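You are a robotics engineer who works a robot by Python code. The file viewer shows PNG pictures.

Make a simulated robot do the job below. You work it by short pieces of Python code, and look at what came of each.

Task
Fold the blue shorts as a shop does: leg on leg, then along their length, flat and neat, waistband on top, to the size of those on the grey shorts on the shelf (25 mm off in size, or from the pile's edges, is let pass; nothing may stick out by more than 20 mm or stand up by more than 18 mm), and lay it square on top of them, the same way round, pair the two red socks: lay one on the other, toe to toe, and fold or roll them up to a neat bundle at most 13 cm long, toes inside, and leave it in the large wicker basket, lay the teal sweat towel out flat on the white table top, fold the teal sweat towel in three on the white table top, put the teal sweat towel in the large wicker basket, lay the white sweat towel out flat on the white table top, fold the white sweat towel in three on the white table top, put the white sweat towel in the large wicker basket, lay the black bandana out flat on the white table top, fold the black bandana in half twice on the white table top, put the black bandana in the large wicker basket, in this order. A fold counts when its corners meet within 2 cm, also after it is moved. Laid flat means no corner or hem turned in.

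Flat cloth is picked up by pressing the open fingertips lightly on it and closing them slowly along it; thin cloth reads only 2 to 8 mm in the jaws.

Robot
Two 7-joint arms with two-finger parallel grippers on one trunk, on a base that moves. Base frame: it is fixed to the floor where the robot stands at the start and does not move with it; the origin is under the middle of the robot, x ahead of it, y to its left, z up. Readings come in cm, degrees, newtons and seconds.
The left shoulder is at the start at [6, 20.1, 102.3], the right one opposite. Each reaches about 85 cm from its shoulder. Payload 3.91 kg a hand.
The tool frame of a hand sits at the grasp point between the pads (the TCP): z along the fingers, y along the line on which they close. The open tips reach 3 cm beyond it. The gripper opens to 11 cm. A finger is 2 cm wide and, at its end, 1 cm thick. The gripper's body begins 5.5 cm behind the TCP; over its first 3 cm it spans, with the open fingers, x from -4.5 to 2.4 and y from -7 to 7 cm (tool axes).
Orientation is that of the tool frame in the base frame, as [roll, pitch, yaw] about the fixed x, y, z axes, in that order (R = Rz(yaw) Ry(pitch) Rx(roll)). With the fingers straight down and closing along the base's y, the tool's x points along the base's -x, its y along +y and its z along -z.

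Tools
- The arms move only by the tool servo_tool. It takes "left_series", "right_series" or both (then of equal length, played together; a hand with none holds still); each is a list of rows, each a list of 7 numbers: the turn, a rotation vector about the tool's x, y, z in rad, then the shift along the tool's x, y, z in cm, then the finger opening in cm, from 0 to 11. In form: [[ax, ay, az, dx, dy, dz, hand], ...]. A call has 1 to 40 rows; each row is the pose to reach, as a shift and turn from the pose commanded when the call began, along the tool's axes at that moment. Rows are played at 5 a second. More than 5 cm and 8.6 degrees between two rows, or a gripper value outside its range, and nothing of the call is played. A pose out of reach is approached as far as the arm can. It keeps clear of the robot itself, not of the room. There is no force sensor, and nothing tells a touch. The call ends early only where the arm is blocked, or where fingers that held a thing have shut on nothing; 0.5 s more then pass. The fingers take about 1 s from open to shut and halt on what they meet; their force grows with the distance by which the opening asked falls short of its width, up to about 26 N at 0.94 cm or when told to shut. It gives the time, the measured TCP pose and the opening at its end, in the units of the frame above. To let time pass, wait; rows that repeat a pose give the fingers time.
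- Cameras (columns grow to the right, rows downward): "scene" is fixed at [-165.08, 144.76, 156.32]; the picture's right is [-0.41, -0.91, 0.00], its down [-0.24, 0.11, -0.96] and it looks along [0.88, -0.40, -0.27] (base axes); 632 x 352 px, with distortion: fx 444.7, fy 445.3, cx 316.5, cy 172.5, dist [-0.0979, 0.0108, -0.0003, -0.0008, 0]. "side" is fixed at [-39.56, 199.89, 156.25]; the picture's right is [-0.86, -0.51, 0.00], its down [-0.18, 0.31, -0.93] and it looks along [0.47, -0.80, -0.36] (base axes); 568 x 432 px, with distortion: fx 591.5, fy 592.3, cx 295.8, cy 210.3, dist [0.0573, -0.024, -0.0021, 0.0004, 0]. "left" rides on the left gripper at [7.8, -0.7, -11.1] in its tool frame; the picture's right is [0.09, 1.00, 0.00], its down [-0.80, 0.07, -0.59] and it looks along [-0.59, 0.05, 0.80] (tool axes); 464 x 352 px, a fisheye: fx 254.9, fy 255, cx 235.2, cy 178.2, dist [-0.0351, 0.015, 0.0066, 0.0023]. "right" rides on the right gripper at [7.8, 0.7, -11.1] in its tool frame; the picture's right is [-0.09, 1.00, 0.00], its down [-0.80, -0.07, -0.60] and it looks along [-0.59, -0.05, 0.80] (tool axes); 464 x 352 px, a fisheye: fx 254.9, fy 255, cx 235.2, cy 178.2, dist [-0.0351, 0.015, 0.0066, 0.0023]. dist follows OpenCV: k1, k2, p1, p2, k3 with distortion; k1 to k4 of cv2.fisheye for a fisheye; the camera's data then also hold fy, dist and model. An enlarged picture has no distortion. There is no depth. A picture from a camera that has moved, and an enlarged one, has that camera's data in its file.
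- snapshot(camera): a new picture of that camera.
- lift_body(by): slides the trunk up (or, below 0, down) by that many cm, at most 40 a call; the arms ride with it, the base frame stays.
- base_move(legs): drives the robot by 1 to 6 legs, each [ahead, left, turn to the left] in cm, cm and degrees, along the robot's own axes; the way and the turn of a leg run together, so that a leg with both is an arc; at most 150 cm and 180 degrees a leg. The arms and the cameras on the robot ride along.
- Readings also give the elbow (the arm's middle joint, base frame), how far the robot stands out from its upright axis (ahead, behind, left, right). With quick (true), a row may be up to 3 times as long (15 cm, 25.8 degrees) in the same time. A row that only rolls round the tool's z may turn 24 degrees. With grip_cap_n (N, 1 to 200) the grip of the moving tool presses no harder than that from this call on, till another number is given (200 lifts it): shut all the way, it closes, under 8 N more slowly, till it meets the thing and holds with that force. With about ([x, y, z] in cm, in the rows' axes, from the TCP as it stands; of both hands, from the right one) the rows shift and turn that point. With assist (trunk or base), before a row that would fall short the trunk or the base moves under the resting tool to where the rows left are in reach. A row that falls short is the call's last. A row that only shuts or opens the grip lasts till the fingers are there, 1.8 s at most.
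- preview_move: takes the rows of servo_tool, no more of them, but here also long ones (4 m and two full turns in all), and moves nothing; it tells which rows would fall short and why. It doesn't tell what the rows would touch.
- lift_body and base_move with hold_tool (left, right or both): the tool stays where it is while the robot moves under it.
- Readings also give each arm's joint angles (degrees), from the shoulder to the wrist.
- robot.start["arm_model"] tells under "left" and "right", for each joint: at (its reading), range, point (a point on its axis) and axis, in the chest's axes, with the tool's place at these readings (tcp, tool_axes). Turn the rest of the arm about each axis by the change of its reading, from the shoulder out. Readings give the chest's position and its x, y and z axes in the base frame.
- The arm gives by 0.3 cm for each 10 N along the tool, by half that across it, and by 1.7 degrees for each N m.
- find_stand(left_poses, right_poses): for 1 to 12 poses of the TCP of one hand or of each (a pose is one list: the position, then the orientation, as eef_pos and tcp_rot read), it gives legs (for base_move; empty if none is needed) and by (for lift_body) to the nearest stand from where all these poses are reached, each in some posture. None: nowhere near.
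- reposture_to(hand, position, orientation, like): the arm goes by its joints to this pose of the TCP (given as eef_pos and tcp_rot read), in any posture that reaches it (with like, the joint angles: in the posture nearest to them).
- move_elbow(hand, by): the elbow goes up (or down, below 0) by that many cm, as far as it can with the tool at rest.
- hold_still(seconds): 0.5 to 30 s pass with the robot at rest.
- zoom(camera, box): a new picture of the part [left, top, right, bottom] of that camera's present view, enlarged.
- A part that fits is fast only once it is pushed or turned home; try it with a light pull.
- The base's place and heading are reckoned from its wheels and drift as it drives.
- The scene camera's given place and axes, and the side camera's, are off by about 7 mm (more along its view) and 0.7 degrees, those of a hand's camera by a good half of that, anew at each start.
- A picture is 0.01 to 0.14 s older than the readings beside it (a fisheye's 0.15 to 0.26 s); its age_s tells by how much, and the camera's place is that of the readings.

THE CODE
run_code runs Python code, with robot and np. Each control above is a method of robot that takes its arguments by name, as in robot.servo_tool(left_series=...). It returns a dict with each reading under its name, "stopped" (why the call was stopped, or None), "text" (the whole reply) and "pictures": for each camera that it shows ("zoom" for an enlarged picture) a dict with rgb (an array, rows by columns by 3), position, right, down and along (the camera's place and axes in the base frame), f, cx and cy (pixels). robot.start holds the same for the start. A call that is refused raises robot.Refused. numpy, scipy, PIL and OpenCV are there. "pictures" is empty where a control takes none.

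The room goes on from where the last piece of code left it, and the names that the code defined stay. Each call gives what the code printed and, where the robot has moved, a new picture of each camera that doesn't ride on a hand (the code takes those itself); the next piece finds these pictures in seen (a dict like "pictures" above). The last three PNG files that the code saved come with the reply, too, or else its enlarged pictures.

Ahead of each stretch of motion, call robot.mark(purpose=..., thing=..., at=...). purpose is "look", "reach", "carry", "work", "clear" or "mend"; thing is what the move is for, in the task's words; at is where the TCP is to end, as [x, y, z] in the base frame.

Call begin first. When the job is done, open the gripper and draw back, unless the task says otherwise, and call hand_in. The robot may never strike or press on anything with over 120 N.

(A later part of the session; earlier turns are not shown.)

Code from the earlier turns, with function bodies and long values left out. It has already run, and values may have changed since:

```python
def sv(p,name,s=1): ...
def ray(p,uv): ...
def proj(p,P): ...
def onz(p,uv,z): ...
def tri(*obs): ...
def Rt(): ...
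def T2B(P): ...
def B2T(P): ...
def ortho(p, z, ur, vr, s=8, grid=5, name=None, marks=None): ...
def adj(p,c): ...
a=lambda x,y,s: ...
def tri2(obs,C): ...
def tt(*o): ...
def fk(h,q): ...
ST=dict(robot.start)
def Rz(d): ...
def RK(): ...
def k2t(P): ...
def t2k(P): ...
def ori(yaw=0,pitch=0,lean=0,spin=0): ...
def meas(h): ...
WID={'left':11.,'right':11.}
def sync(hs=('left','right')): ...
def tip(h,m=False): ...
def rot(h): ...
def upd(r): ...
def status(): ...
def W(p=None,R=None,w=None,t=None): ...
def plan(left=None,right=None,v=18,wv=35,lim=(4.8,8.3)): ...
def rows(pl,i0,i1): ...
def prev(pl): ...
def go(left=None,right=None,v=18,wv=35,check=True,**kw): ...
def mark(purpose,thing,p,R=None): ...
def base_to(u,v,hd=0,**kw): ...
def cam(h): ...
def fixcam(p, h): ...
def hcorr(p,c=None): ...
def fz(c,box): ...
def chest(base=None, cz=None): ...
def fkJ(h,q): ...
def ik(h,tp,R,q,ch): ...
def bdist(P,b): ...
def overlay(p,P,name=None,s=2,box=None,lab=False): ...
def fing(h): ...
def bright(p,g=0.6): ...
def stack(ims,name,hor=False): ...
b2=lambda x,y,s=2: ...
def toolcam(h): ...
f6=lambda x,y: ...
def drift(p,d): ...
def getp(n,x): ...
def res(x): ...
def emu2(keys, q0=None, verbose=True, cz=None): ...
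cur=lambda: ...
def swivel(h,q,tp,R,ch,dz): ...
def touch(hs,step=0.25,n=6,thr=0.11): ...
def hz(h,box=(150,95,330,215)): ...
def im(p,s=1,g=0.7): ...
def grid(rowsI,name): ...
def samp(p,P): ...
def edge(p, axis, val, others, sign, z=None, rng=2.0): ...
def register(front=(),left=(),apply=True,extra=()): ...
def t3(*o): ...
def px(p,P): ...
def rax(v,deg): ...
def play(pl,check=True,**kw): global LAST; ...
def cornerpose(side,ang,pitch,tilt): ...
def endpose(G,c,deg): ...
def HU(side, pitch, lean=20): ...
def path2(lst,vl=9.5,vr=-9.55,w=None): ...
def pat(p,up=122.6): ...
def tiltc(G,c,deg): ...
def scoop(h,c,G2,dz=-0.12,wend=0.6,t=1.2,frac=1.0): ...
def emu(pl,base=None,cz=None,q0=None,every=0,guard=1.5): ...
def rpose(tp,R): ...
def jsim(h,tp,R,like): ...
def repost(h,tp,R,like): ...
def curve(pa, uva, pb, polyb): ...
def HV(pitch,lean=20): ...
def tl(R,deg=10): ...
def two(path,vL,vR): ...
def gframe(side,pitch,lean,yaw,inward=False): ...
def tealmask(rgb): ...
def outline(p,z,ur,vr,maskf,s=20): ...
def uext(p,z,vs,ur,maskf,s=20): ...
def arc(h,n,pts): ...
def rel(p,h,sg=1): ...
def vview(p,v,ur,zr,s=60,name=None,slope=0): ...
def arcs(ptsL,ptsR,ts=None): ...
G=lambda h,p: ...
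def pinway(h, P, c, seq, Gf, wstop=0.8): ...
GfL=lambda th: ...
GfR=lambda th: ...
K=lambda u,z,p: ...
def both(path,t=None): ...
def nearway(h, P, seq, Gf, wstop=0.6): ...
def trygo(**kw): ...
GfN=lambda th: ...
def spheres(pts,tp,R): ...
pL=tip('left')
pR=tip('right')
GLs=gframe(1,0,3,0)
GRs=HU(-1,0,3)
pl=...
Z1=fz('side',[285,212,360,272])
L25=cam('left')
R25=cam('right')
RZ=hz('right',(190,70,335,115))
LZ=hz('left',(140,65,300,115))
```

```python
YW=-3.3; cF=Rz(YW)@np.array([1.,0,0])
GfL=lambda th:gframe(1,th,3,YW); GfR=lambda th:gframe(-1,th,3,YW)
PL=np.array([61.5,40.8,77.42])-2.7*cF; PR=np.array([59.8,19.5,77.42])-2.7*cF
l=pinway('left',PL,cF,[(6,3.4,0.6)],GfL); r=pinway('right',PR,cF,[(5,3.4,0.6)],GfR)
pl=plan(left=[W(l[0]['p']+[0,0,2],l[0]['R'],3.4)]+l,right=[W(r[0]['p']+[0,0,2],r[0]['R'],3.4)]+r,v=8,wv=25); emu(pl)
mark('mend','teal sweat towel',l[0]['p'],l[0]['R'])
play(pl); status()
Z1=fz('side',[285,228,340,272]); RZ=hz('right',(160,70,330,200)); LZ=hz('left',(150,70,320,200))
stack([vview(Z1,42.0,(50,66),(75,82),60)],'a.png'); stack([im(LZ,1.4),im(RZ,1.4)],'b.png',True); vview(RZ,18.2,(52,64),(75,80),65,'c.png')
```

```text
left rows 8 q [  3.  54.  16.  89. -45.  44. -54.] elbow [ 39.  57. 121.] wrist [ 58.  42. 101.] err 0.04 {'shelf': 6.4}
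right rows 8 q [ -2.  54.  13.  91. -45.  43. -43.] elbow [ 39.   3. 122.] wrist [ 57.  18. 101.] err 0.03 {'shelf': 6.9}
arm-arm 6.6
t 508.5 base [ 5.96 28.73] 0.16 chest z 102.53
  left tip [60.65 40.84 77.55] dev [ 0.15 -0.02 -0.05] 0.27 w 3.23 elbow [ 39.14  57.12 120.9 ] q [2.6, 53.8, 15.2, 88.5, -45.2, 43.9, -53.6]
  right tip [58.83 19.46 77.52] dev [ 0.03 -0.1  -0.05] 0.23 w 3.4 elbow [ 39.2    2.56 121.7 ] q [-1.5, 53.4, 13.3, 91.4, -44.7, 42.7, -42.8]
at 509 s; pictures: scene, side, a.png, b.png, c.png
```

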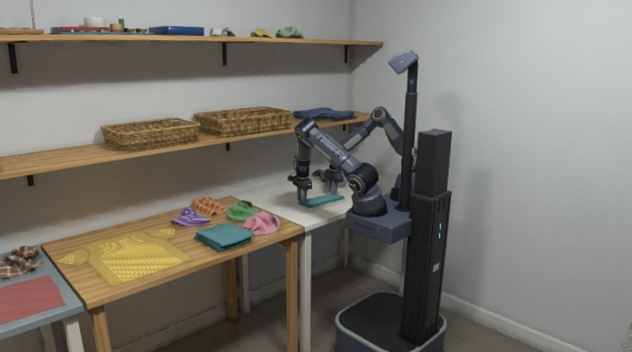

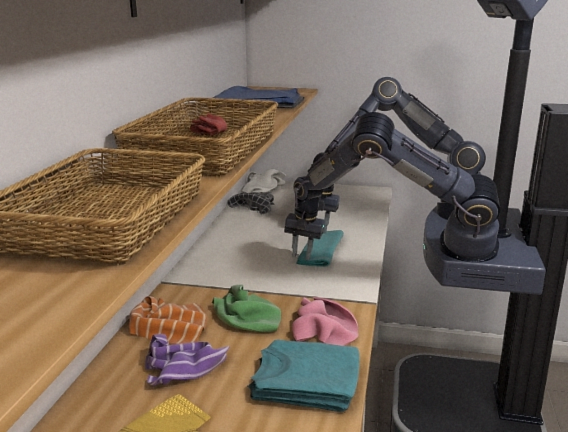

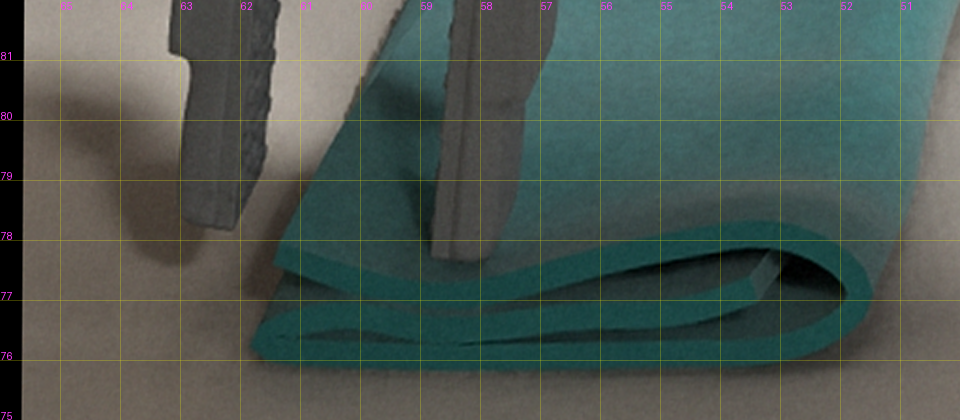

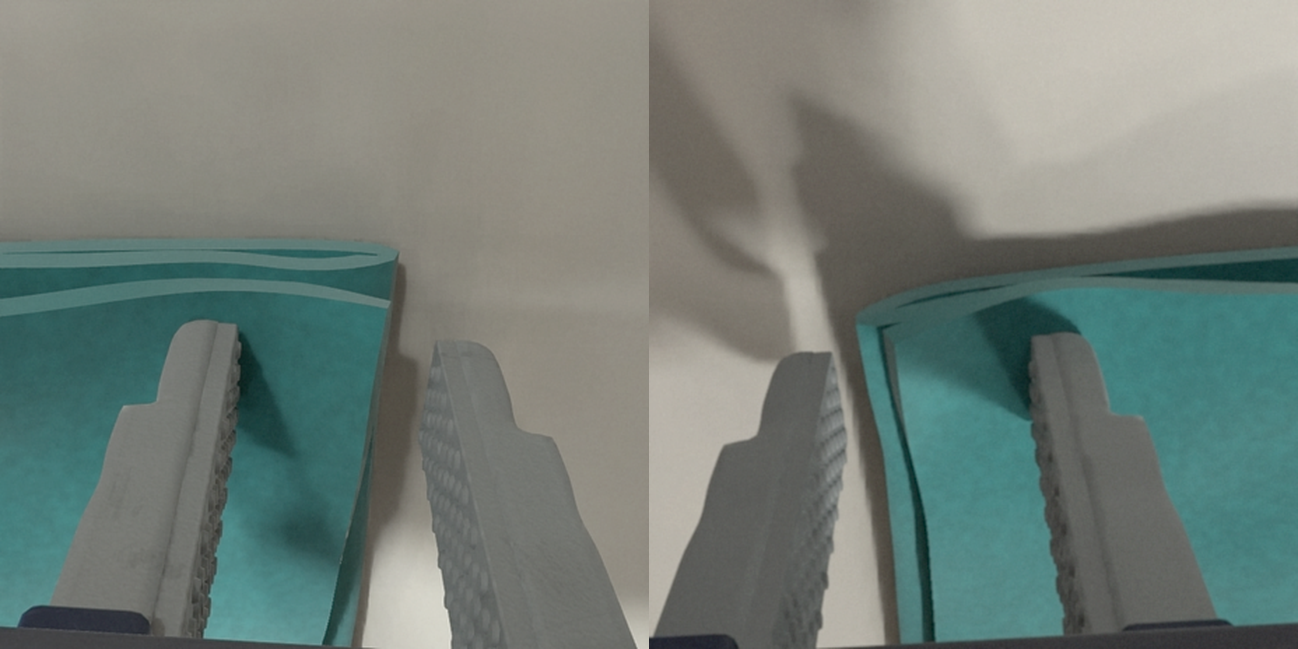

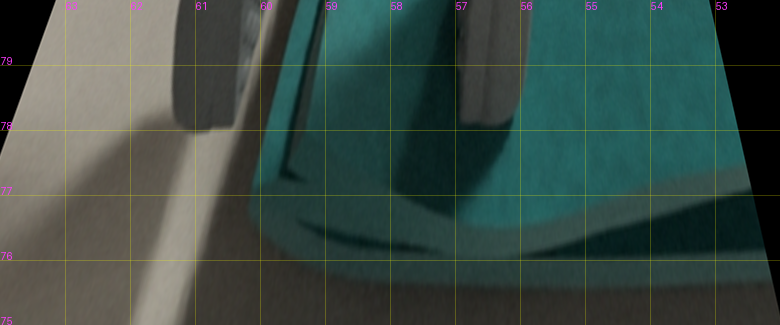

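```python
Z1=fz('side',[300,218,335,245]); sv(Z1,'a.png',2); Z2=fz('scene',[315,180,350,205]); sv(Z2,'b.png',1.6)
```

```text
at 509 s; pictures: a.png, b.png
```

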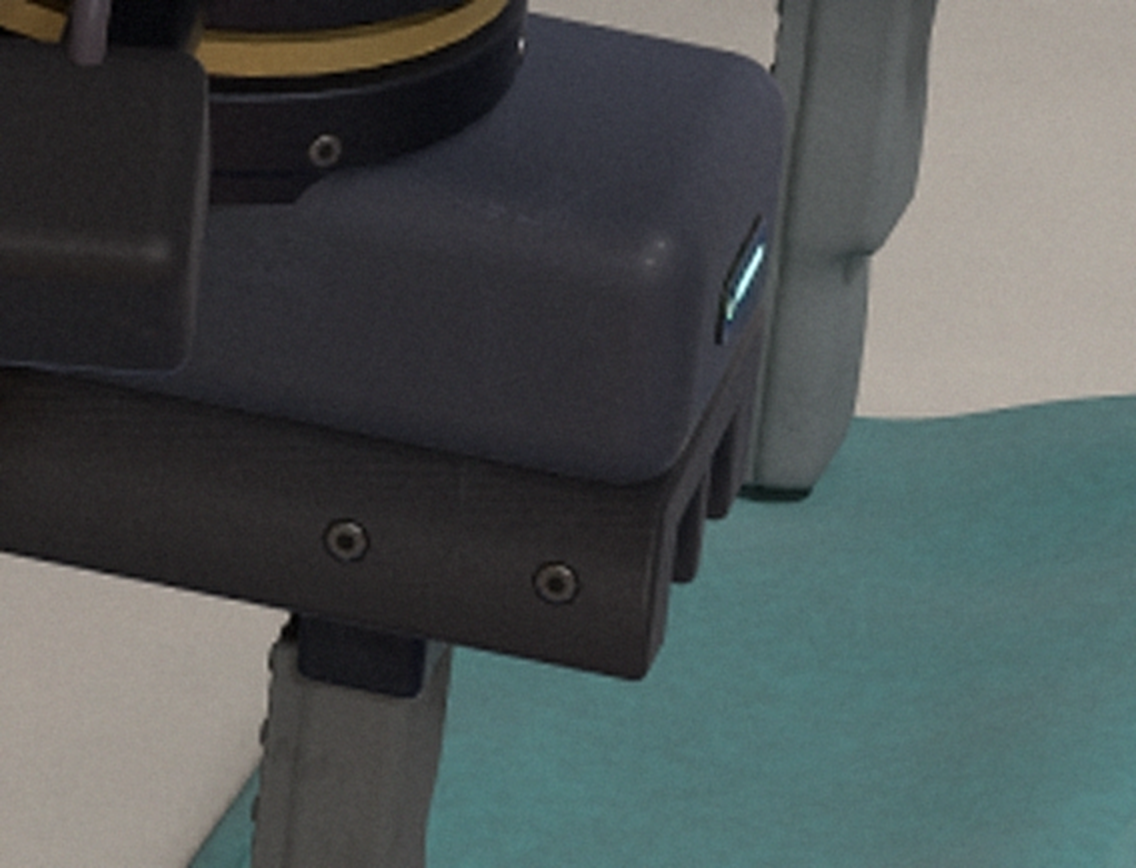

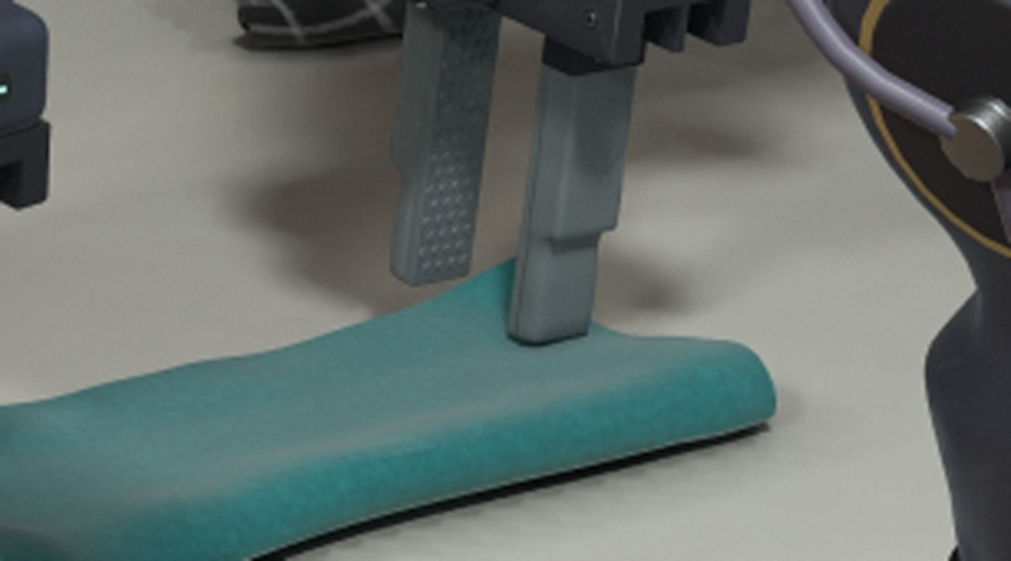

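```python
trygo(left=pinway('left',PL,cF,[(-2,3.2,0.5),(-1,2.4,0.5),(3,1.3,0.6),(3,0,0.6)],GfL,0.4),right=pinway('right',PR,cF,[(0,3.3,0.5),(0,2.4,0.5),(3,1.3,0.6),(3,0,0.6)],GfR,0.4),v=8,wv=25)
WID['left']=WID['right']=0; print(ST['left_width'],ST['right_width'])
Z1=fz('side',[285,228,340,272]); RZ=hz('right',(160,70,330,200)); LZ=hz('left',(150,70,320,200))
stack([vview(Z1,42.0,(50,66),(75,82),60)],'a.png'); stack([im(LZ,1.4),im(RZ,1.4)],'b.png',True)
```

```text
0.26 0.47
at 512 s; pictures: scene, side, a.png, b.png
```

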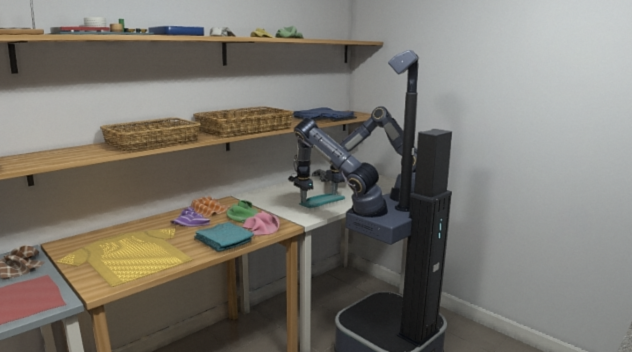

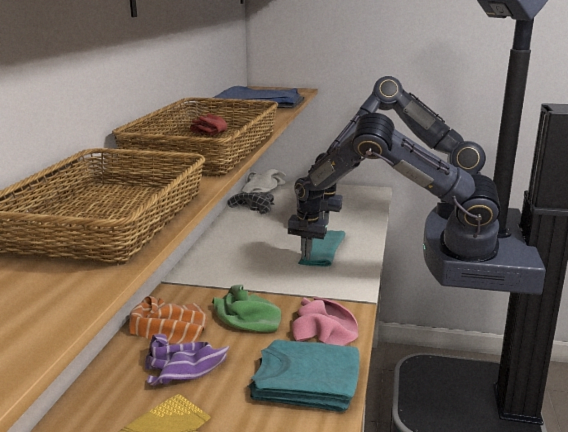

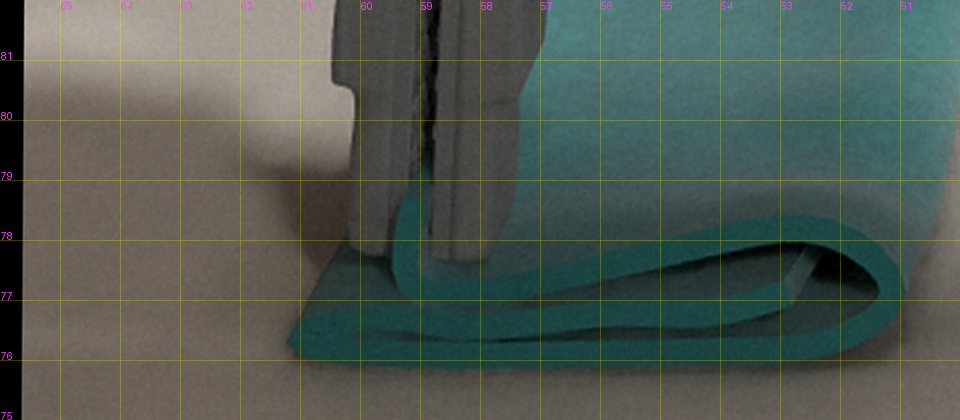

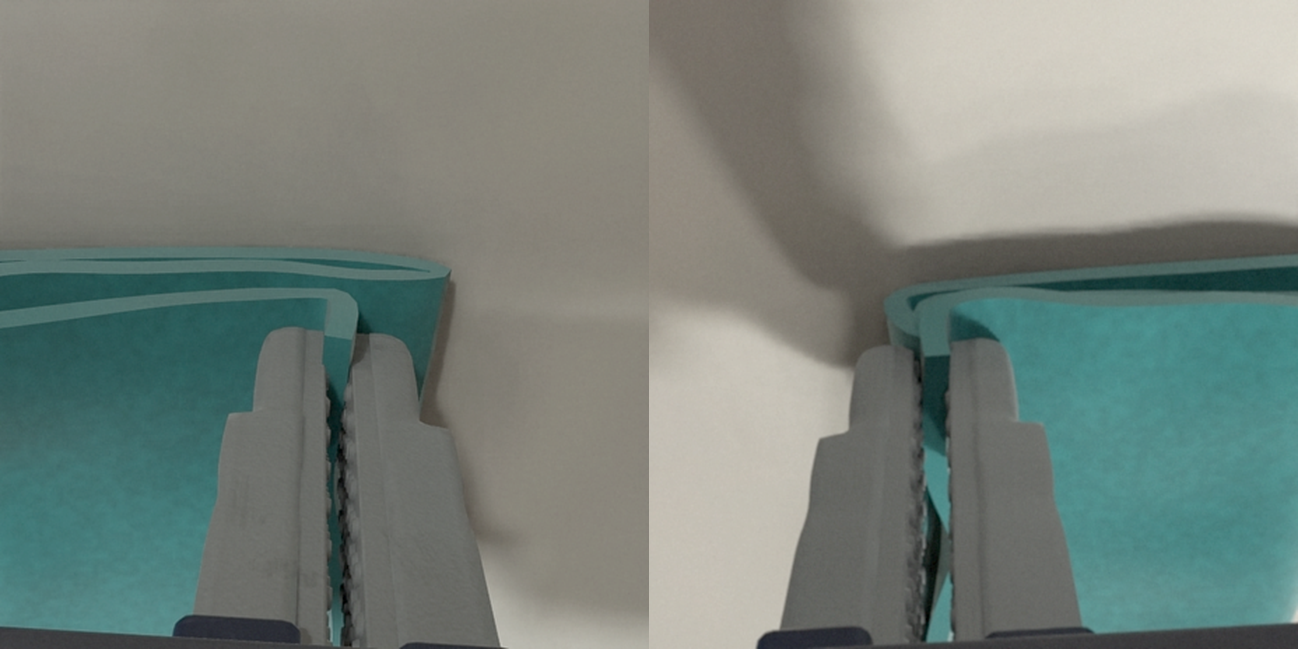

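```python
pL=tip('left'); pR=tip('right')
go(left=[W(pL-0.6*cF+[0,0,3.2],GfL(6))],right=[W(pR-0.6*cF+[0,0,3.2],GfR(6))],v=5); print(ST['left_width'],ST['right_width'])
RZ=hz('right',(140,60,330,210)); Z1=fz('side',[285,212,350,272]); stack([im(RZ,1.5),im(Z1,1.5)],'a.png',True)
```

```text
0.26 0.46
at 513 s; pictures: scene, side, a.png
```

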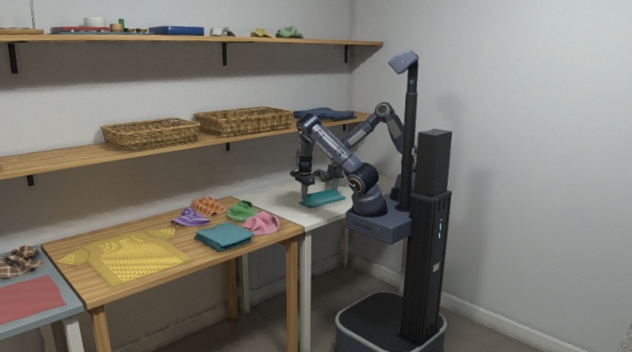

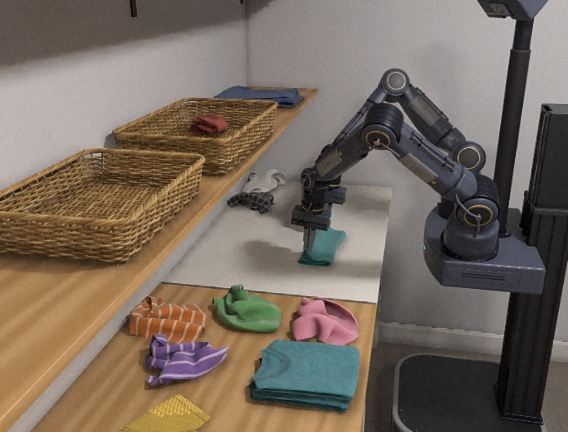

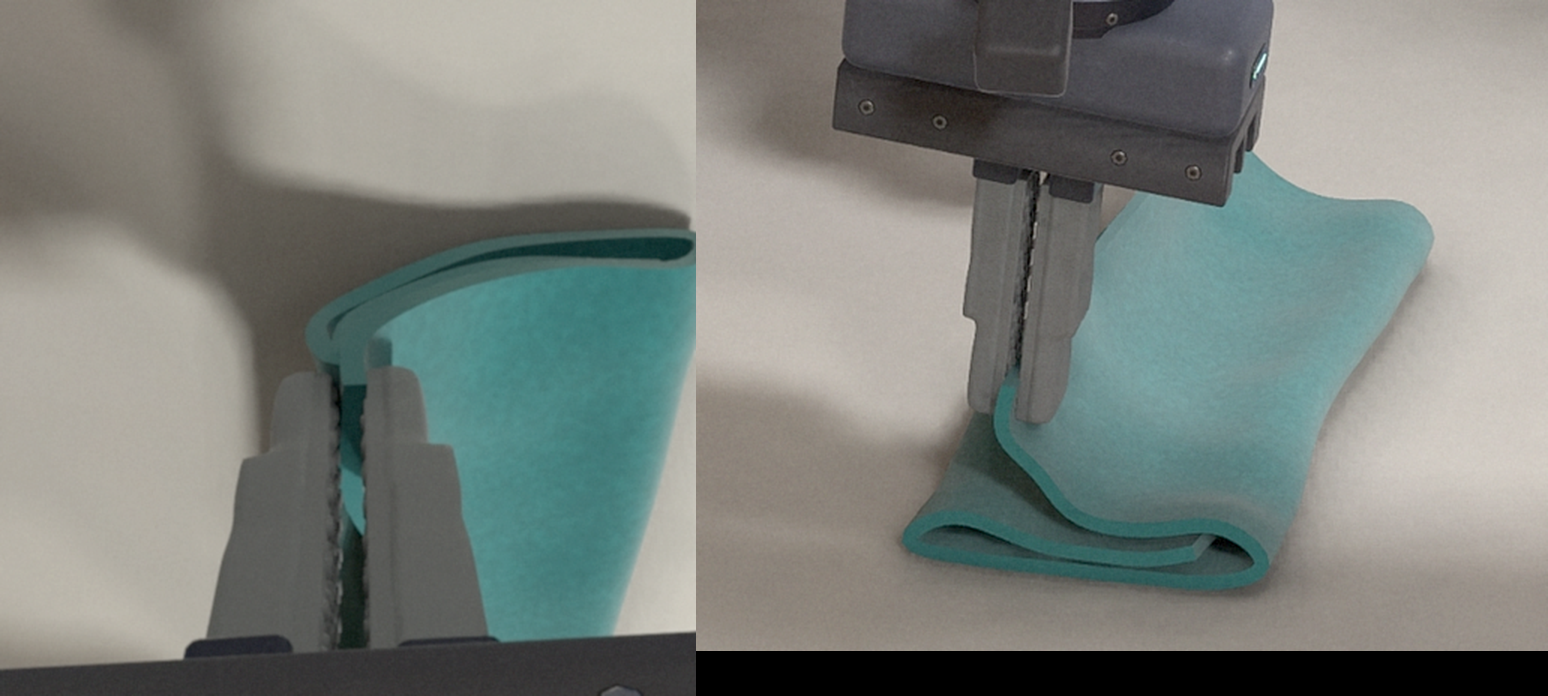

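```python
trygo(right=[W(pR+[0,0,0.7],GfR(3),t=0.7),W(pR+0.4*cF+[0,0,0.7],None,1.4,0.6),W(t=0.4),W(pR+[0,0,0.65],None,0,0.7),W(t=0.3)],v=5); WID['right']=0
print(ST['left_width'],ST['right_width'])
RZ=hz('right',(140,60,330,210)); sv(RZ,'a.png',1.5)
```

```text
0.26 0.66
at 526 s; pictures: scene, side, a.png
```

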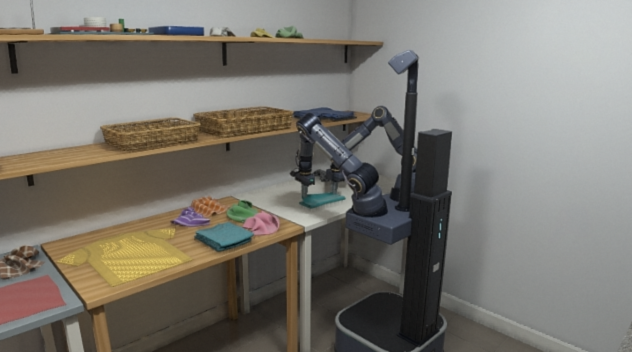

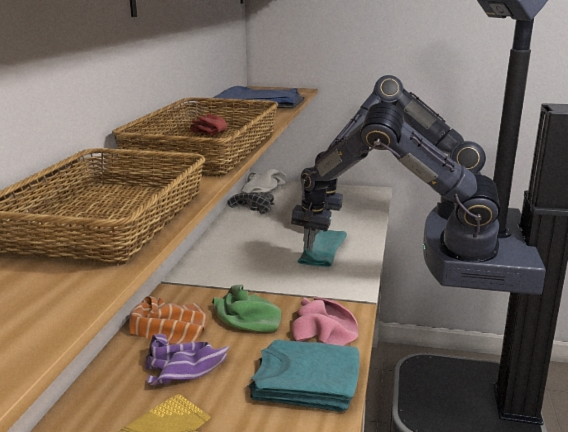

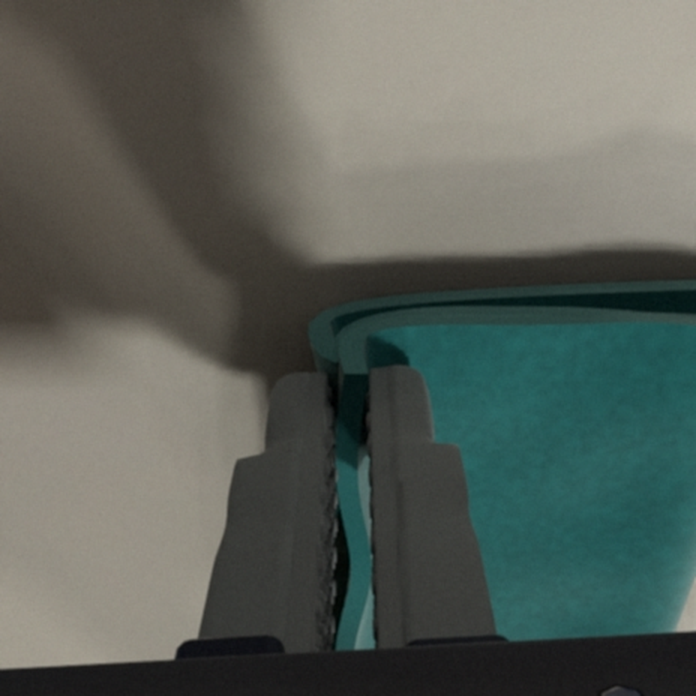

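```python
pR=tip('right'); pL=tip('left')
pl=plan(left=[W(pL,t=0.9),W([55.5,41,83.3],GfL(8)),W([52.5,41.1,84.3],GfL(10))],right=[W(pR+1.3*cF+[0,0,0.2],None,3.6,0.9),W(pR+1.6*cF+[0,0,3]),W(pR+1.6*cF+[0,0,4])],v=6); emu(pl)
play(pl); status()
RZ=hz('right',(140,60,330,230)); Z1=fz('side',[285,205,355,272]); Z2=fz('scene',[298,175,350,212]); stack([im(RZ,1.5),im(Z1,1.5)],'a.png',True); sv(Z2,'b.png',1.6)
```

```text
left rows 13 q [ -0.  35.  15. 110. -47.  38. -45.] elbow [ 32.  58. 128.] wrist [ 49.  43. 107.] err 0.04 {}
right rows 13 q [ -2.  50.  16.  89. -40.  51. -47.] elbow [ 38.   2. 123.] wrist [ 58.  18. 106.] err 0.01 {'shelf': 6.5}
arm-arm 7.6
t 529.4 base [ 5.96 28.73] 0.16 chest z 102.52
  left tip [52.61 41.06 84.22] dev [ 0.11 -0.04 -0.08] 0.13 w 0.26 elbow [ 31.61  58.45 128.4 ] q [-0.3, 35.5, 15.2, 110.1, -46.4, 38.3, -45.3]
  right tip [58.95 19.49 81.98] dev [ 0.05 -0.06 -0.1 ] 0.23 w 3.62 elbow [ 37.77   1.93 123.3 ] q [-1.4, 49.6, 16.4, 88.6, -39.8, 51.1, -47.1]
at 529 s; pictures: scene, side, a.png, b.png
```

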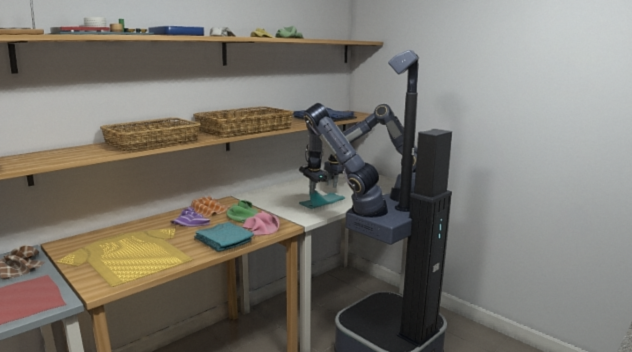

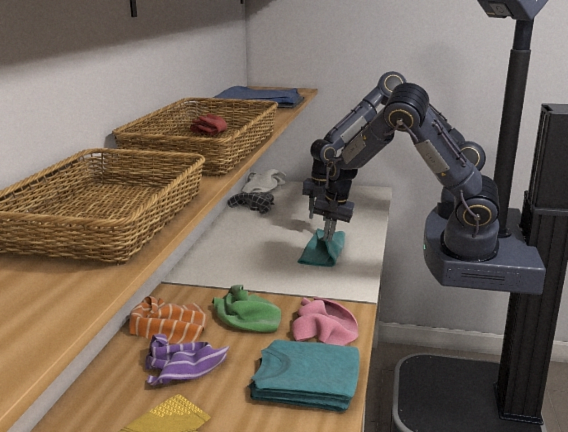

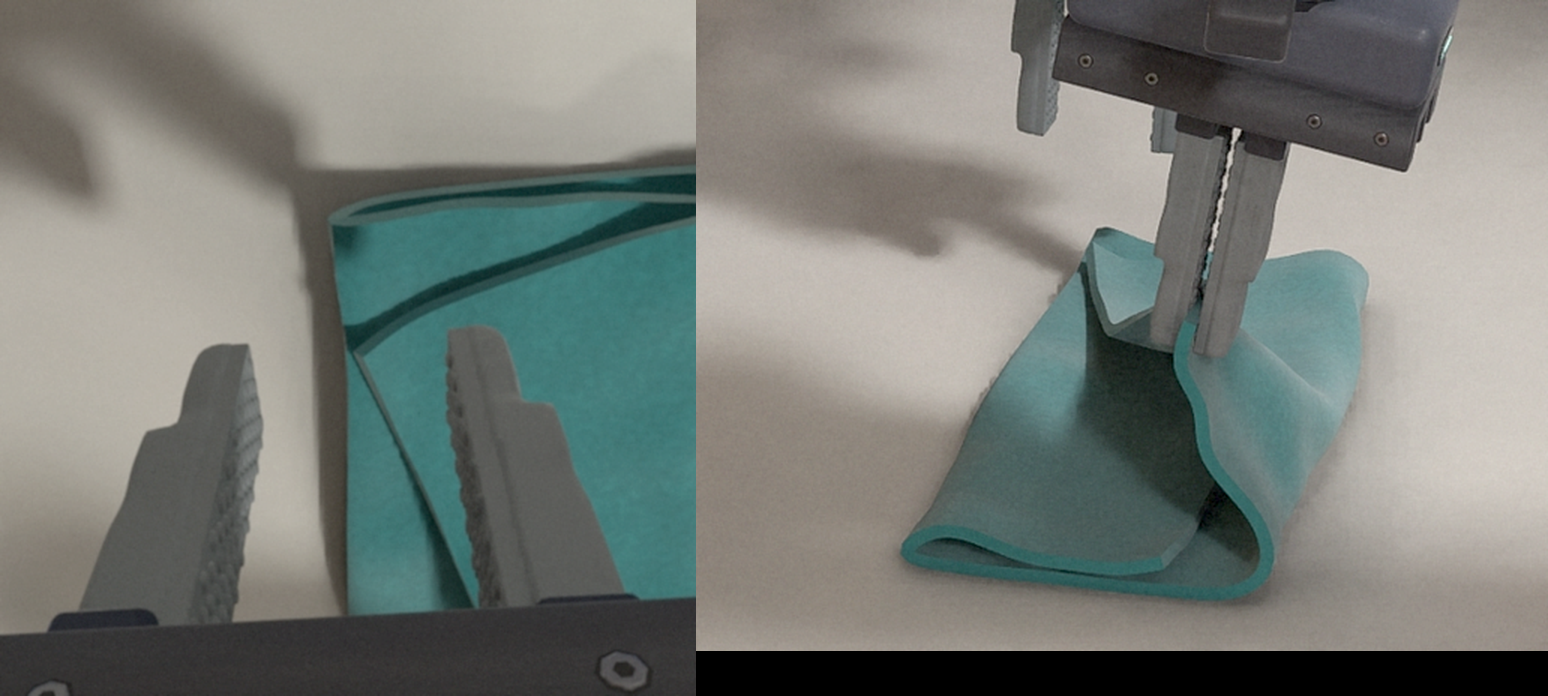

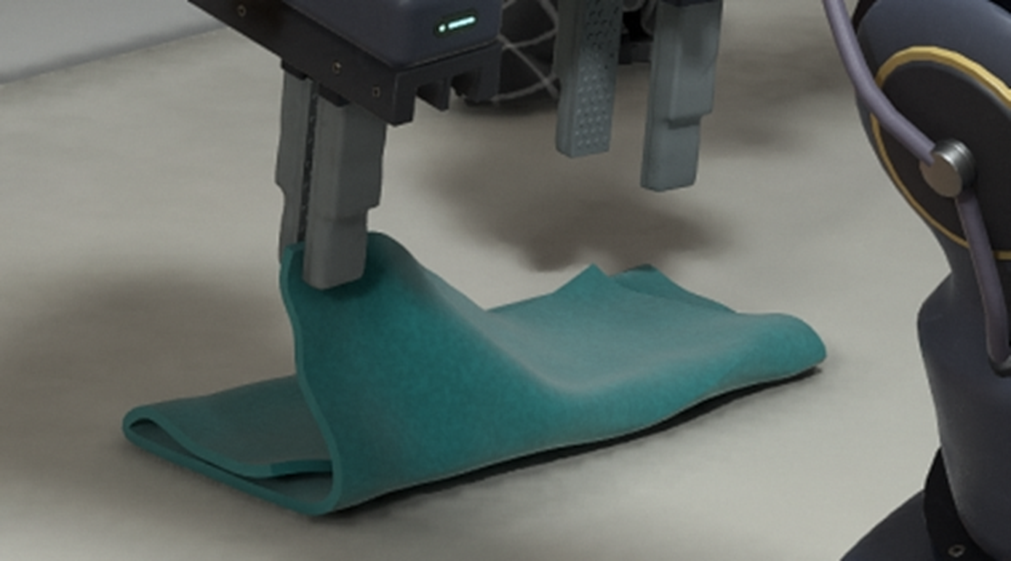

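```python
X,e=t3((RZ,b2(355,355,1.5)),(Z2,b2(592,266,1.6))); print(X,e)
print(t3((RZ,b2(355,355,1.5)),(Z1,b2(1087-696,262,1.5))))
hemR=[(355,355),(400,450),(440,530),(478,605)]
def curve2(pa,uva,sa,pb,polyb,sb):
    best=None; polyb=np.array(polyb,float)
    for i in range(len(polyb)-1):
        for f in np.linspace(0,1,21):
            X,e=t3((pa,b2(*uva,sa)),(pb,b2(*(polyb[i]*(1-f)+polyb[i+1]*f),sb)))
            if best is None or sum(e)<best[1]: best=(X,sum(e))
    return best
for uv in [(570,281),(550,293),(515,302)]: print(curve2(Z2,uv,1.6,RZ,hemR,1.5))
print('crease corner',t3((RZ,b2(332,217,1.5)),(Z2,b2(648,265,1.6))))
```

```text
[58.95 20.78 78.53] [0.33, 0.33]
(array([59.05, 21.26, 78.09]), [0.22, 0.22])
(array([59.22, 21.34, 77.89]), 0.18)
(array([59.08, 22.44, 77.67]), 0.02)
(array([58.26, 25.1 , 78.12]), 0.0)
crease corner (array([59.07, 17.62, 77.8 ]), [0.32, 0.32])
at 529 s; pictures: none, as the robot has not moved
```

```python
cR=np.array([0.89,-0.45,0]); cR/=np.linalg.norm(cR); GfD=lambda th:gframe(-1,th,1,-27)
PD=np.array([59.0,21.0,77.5])-2.5*cR
r=pinway('right',PD,cR,[(7,3.3,0.6)],GfD)
pl=plan(right=[W(r[0]['p']+[0,0,1.8],r[0]['R'],3.3)]+r,v=8,wv=30); emu(pl); play(pl)
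RZ=hz('right',(150,70,330,210)); A_=im(RZ,1.4)
trygo(right=pinway('right',PD,cR,[(7,2.3,0.5),(8,1.3,0.5),(6,0,0.7)],GfD,0.4),v=8,wv=25); WID['right']=0; print(ST['left_width'],ST['right_width'])
RZ=hz('right',(150,70,330,210)); stack([A_,im(RZ,1.4)],'a.png',True)
```

```text
right rows 10 q [-12.  54.   5.  91. -43.  42. -14.] elbow [ 39.   8. 123.] wrist [ 56.  22. 101.] err 0.05 {'shelf': 6.8}
arm-arm 7.7
0.26 0.4
at 535 s; pictures: scene, side, a.png
```

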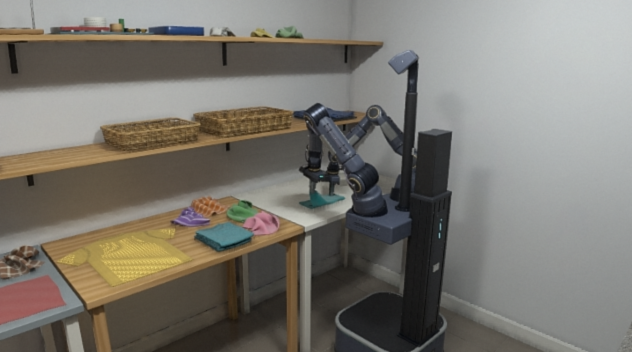

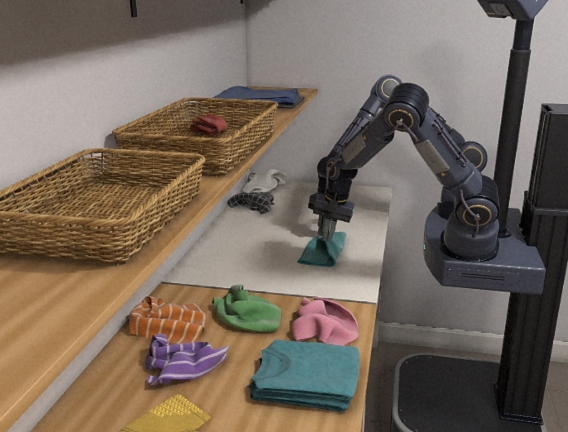

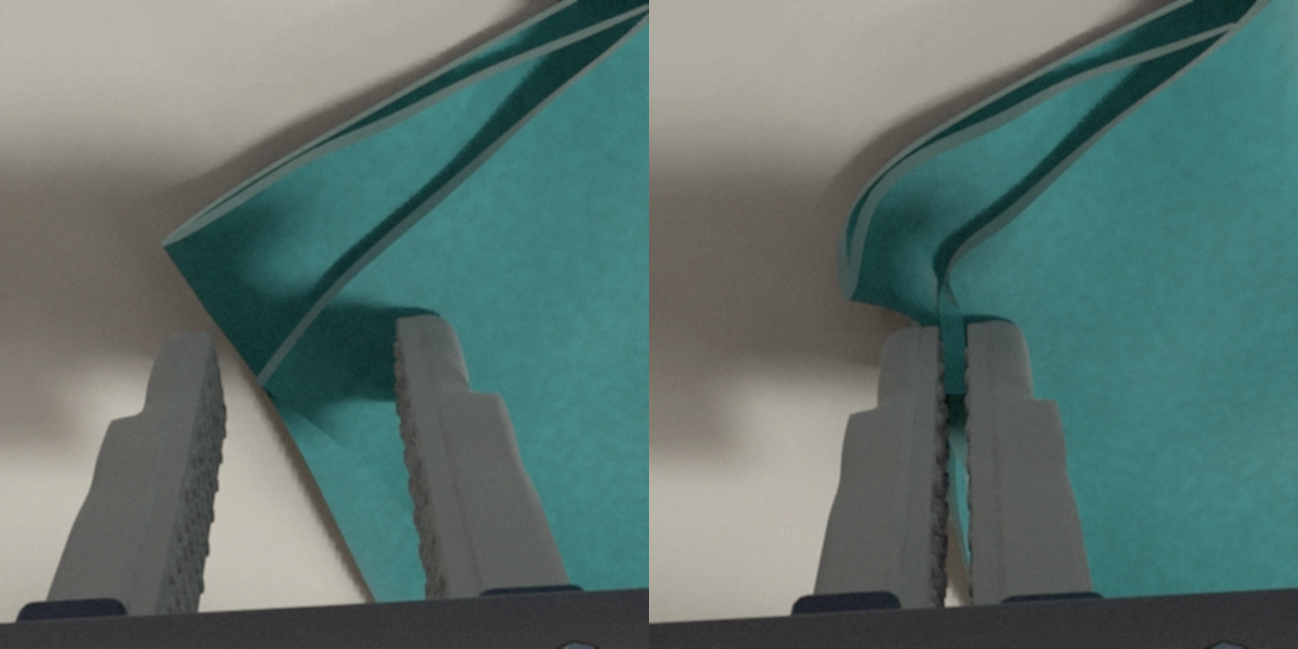

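```python
pR=tip('right')
trygo(right=[W(pR+[-1.0,-0.6,3.0],GfD(8))],v=5); print(ST['right_width'])
RZ=hz('right',(130,50,340,220)); Z2=fz('scene',[298,175,350,212]); stack([im(RZ,1.5),im(Z2,1.5)],'a.png',True)
```

```text
0.4
at 536 s; pictures: scene, side, a.png
```

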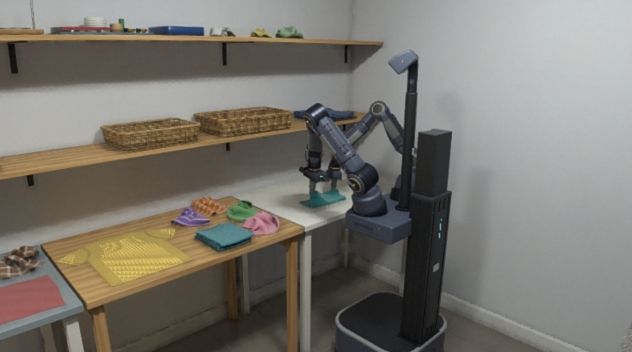

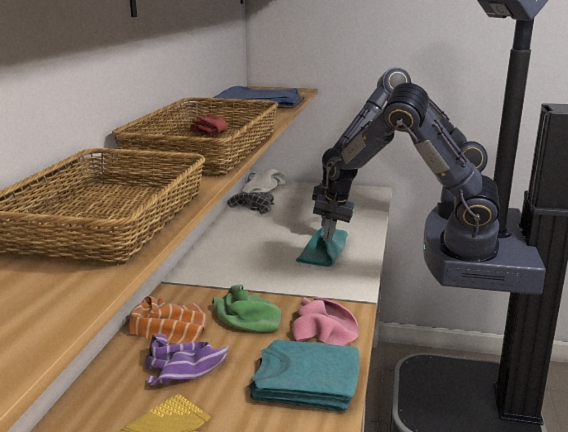

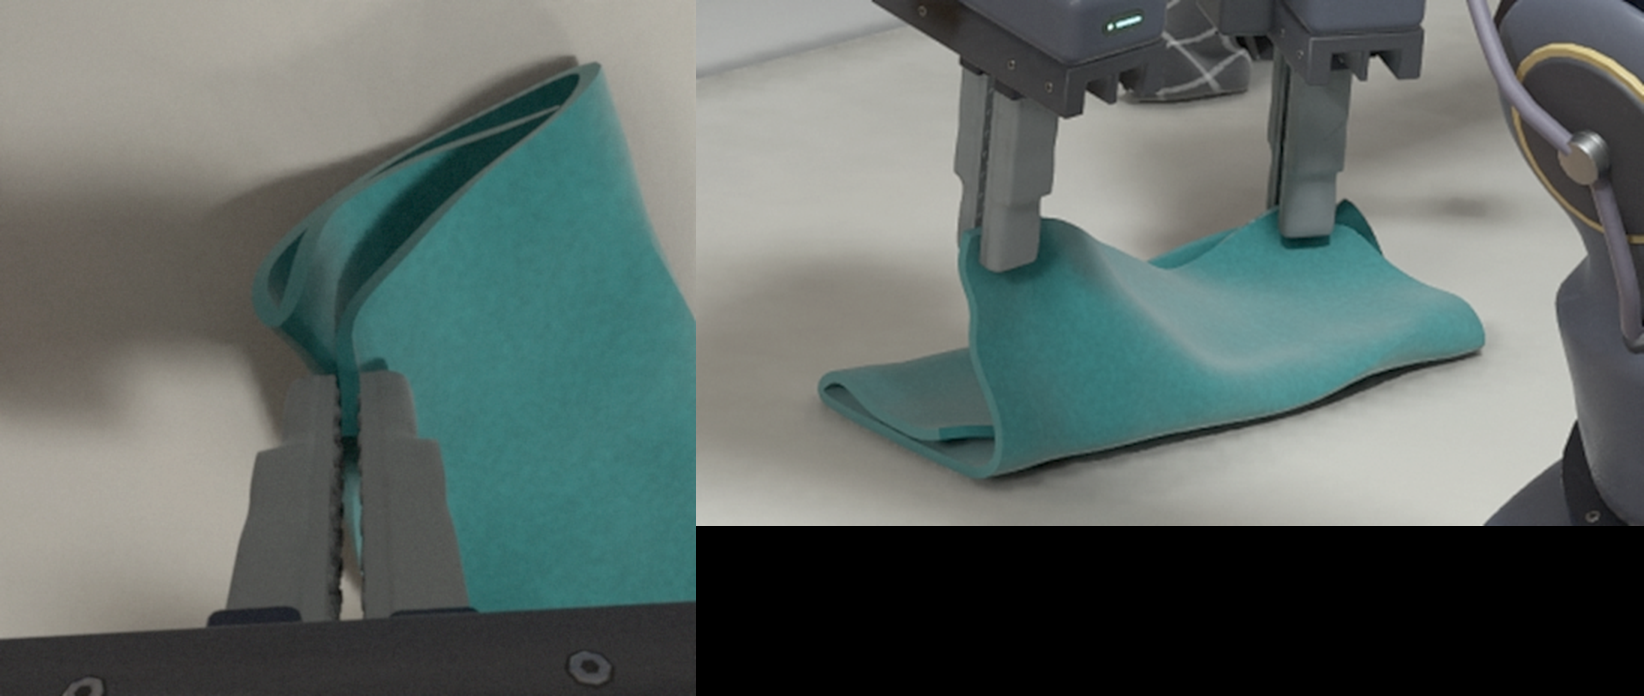

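```python
pR=tip('right'); pL=tip('left')
pl=plan(left=[W(pL,t=0.6),W(pL,t=0.7),W([48.5,41.5,84],GfL(12))],right=[W(pR+[1,0.3,-2],t=0.6),W(pR+[2.2,-0.3,-1.8],None,3.6,0.7),W([58,23,84],gframe(-1,5,12,-15),4)],v=6); emu(pl)
play(pl); status()
RZ=hz('right',(130,50,340,240)); Z1=fz('side',[285,205,360,272]); Z2=fz('scene',[298,175,350,212]); stack([im(RZ,1.5),im(Z1,1.5)],'a.png',True); sv(Z2,'b.png',1.6)
L25=cam('left'); sv(L25,'c.png',2)
```

```text
left rows 14 q [ -3.  31.  12. 120. -52.  32. -38.] elbow [ 29.  58. 130.] wrist [ 44.  43. 107.] err 0.03 {}
right rows 14 q [ -1.  46.  18.  95. -38.  42. -34.] elbow [ 36.   1. 125.] wrist [ 55.  19. 107.] err 0.03 {}
arm-arm 6.6
t 539.5 base [ 5.96 28.73] 0.16 chest z 102.53
  left tip [48.64 41.51 83.97] dev [ 0.14  0.01 -0.03] 0.14 w 0.26 elbow [ 29.16  58.22 130.2 ] q [-3.1, 30.7, 11.9, 120.2, -51.8, 31.6, -37.7]
  right tip [58.07 22.91 83.89] dev [ 0.07 -0.09 -0.11] 0.29 w 3.98 elbow [ 36.12   1.29 125.1 ] q [-1.7, 45.4, 17.9, 95.3, -38.0, 41.3, -34.0]
at 539 s; pictures: scene, side, a.png, b.png, c.png
```

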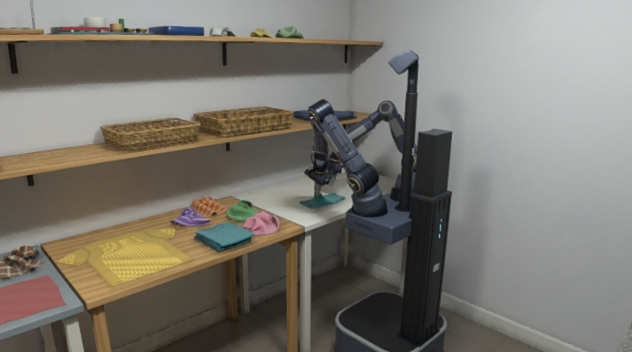

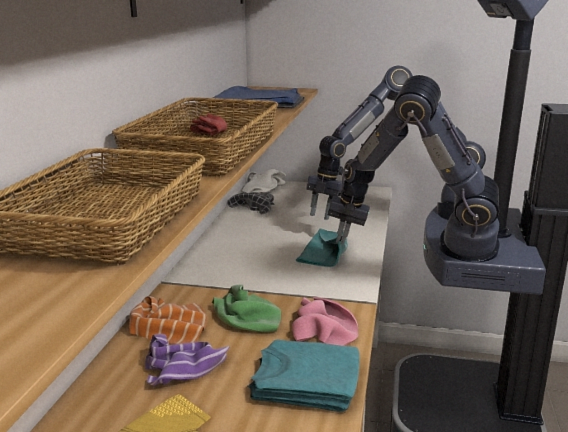

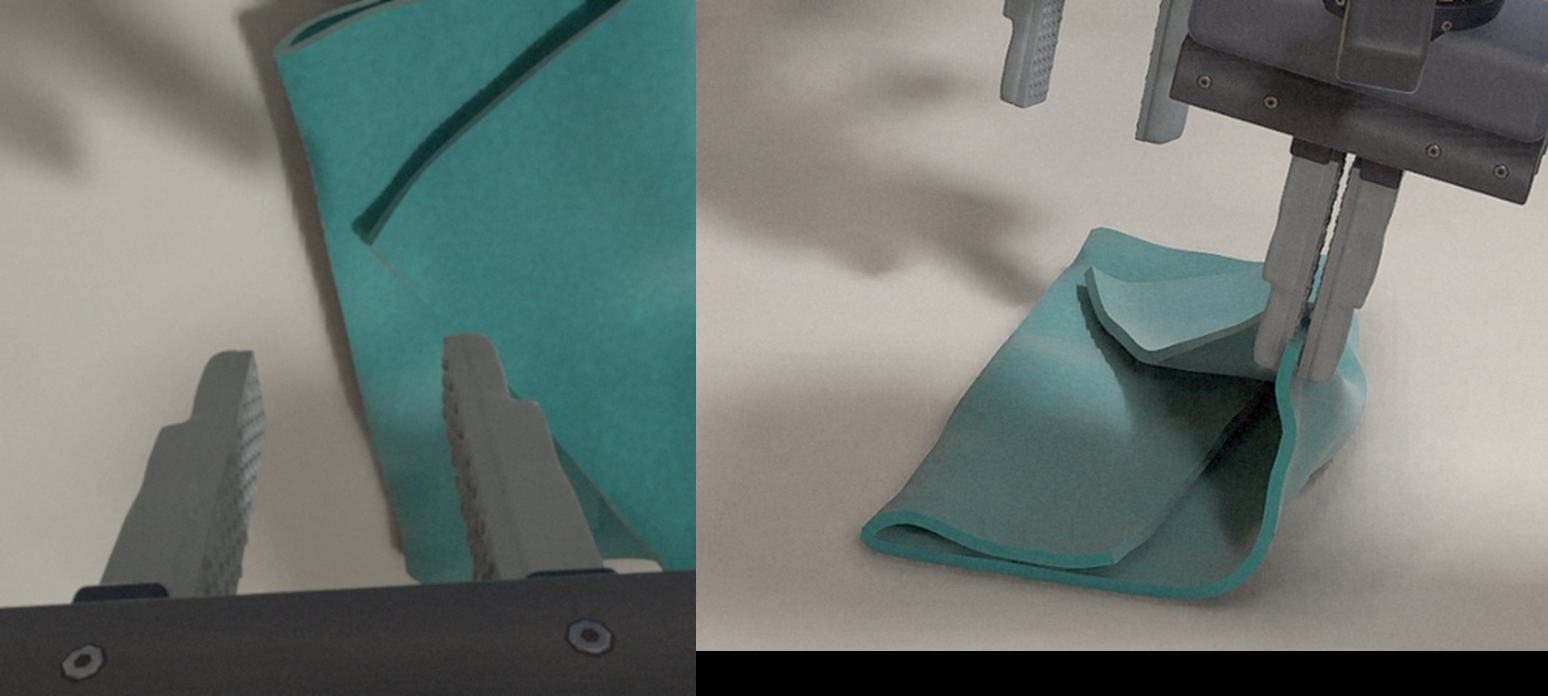

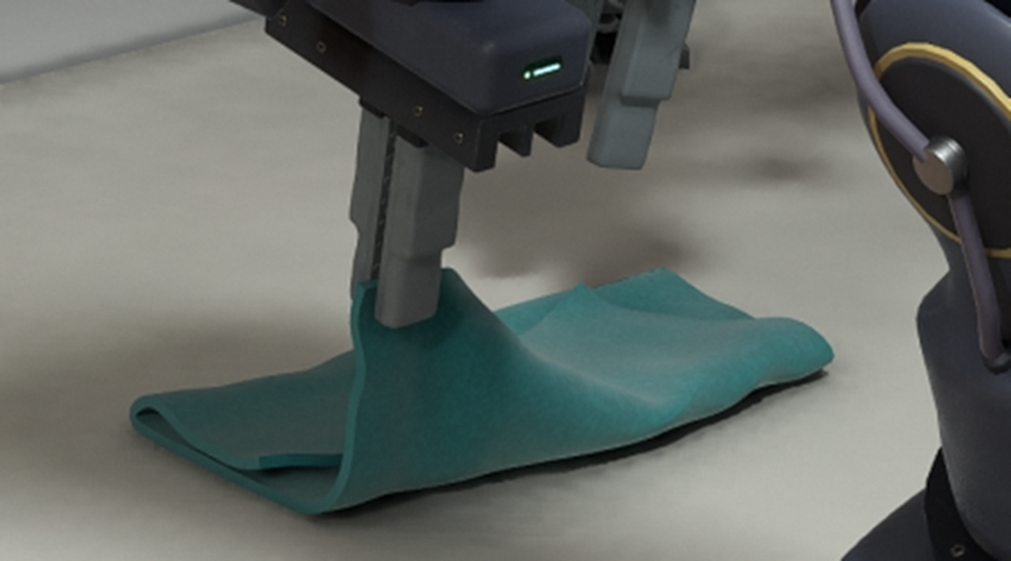

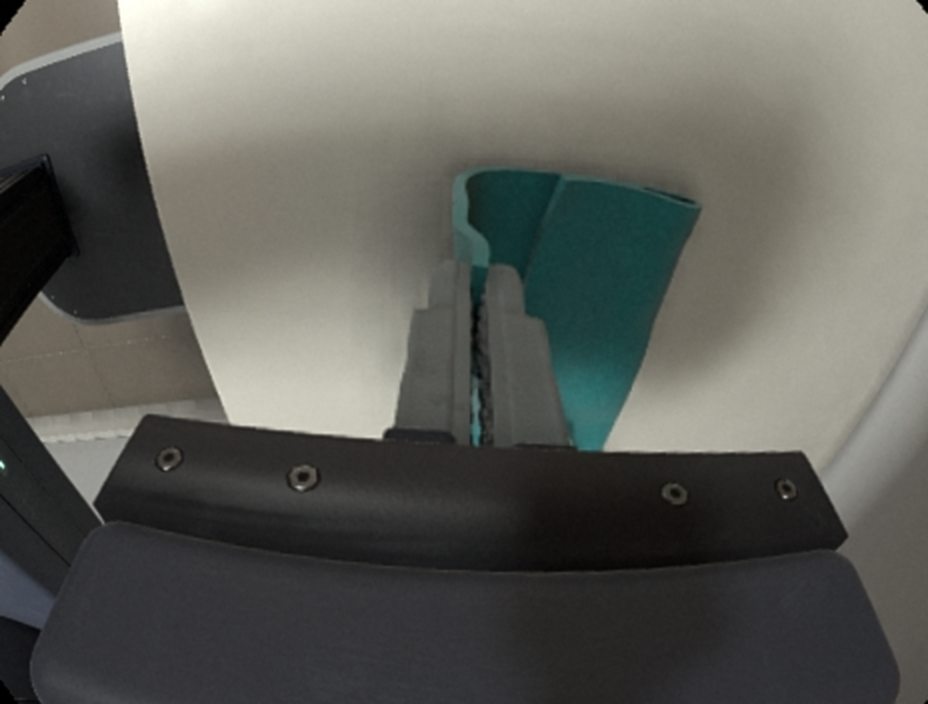

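```python
X,e=t3((RZ,b2(368,241,1.5)),(Z2,b2(582,285,1.6)),(Z1,b2(1090-696,269,1.5))); print(X,e)
sideR=[(368,241),(410,185),(450,148),(520,90),(630,5)]
for uv in [(1110,279),(1130,282),(1160,281),(1200,277),(1250,274)]: print(curve2(Z1,(uv[0]-696,uv[1]),1.5,RZ,sideR,1.5))
hemR=[(368,241),(440,315),(520,395),(590,490),(660,565)]
for uv in [(1100,305),(1120,333),(1148,352),(1200,335)]: print('hem',curve2(Z1,(uv[0]-696,uv[1]),1.5,RZ,hemR,1.5))
ortho(RZ,77.5,(48,64),(14,34),40,1,'a.png')
```

```text
[57.71 22.53 78.46] [0.29, 0.28, 0.02]
(array([57.07, 22.24, 78.  ]), 0.04)
(array([56.41, 21.82, 77.76]), 0.02)
(array([55.43, 21.35, 77.67]), 0.02)
(array([54.12, 20.76, 77.68]), 0.02)
(array([52.45, 20.07, 77.64]), 0.06)
hem (array([56.92, 25.31, 78.35]), 0.02)
hem (array([55.89, 27.58, 78.4 ]), 0.02)
hem (array([54.58, 30.24, 78.99]), 0.02)
hem (array([52.46, 33.69, 81.29]), 0.02)
at 539 s; pictures: a.png
```

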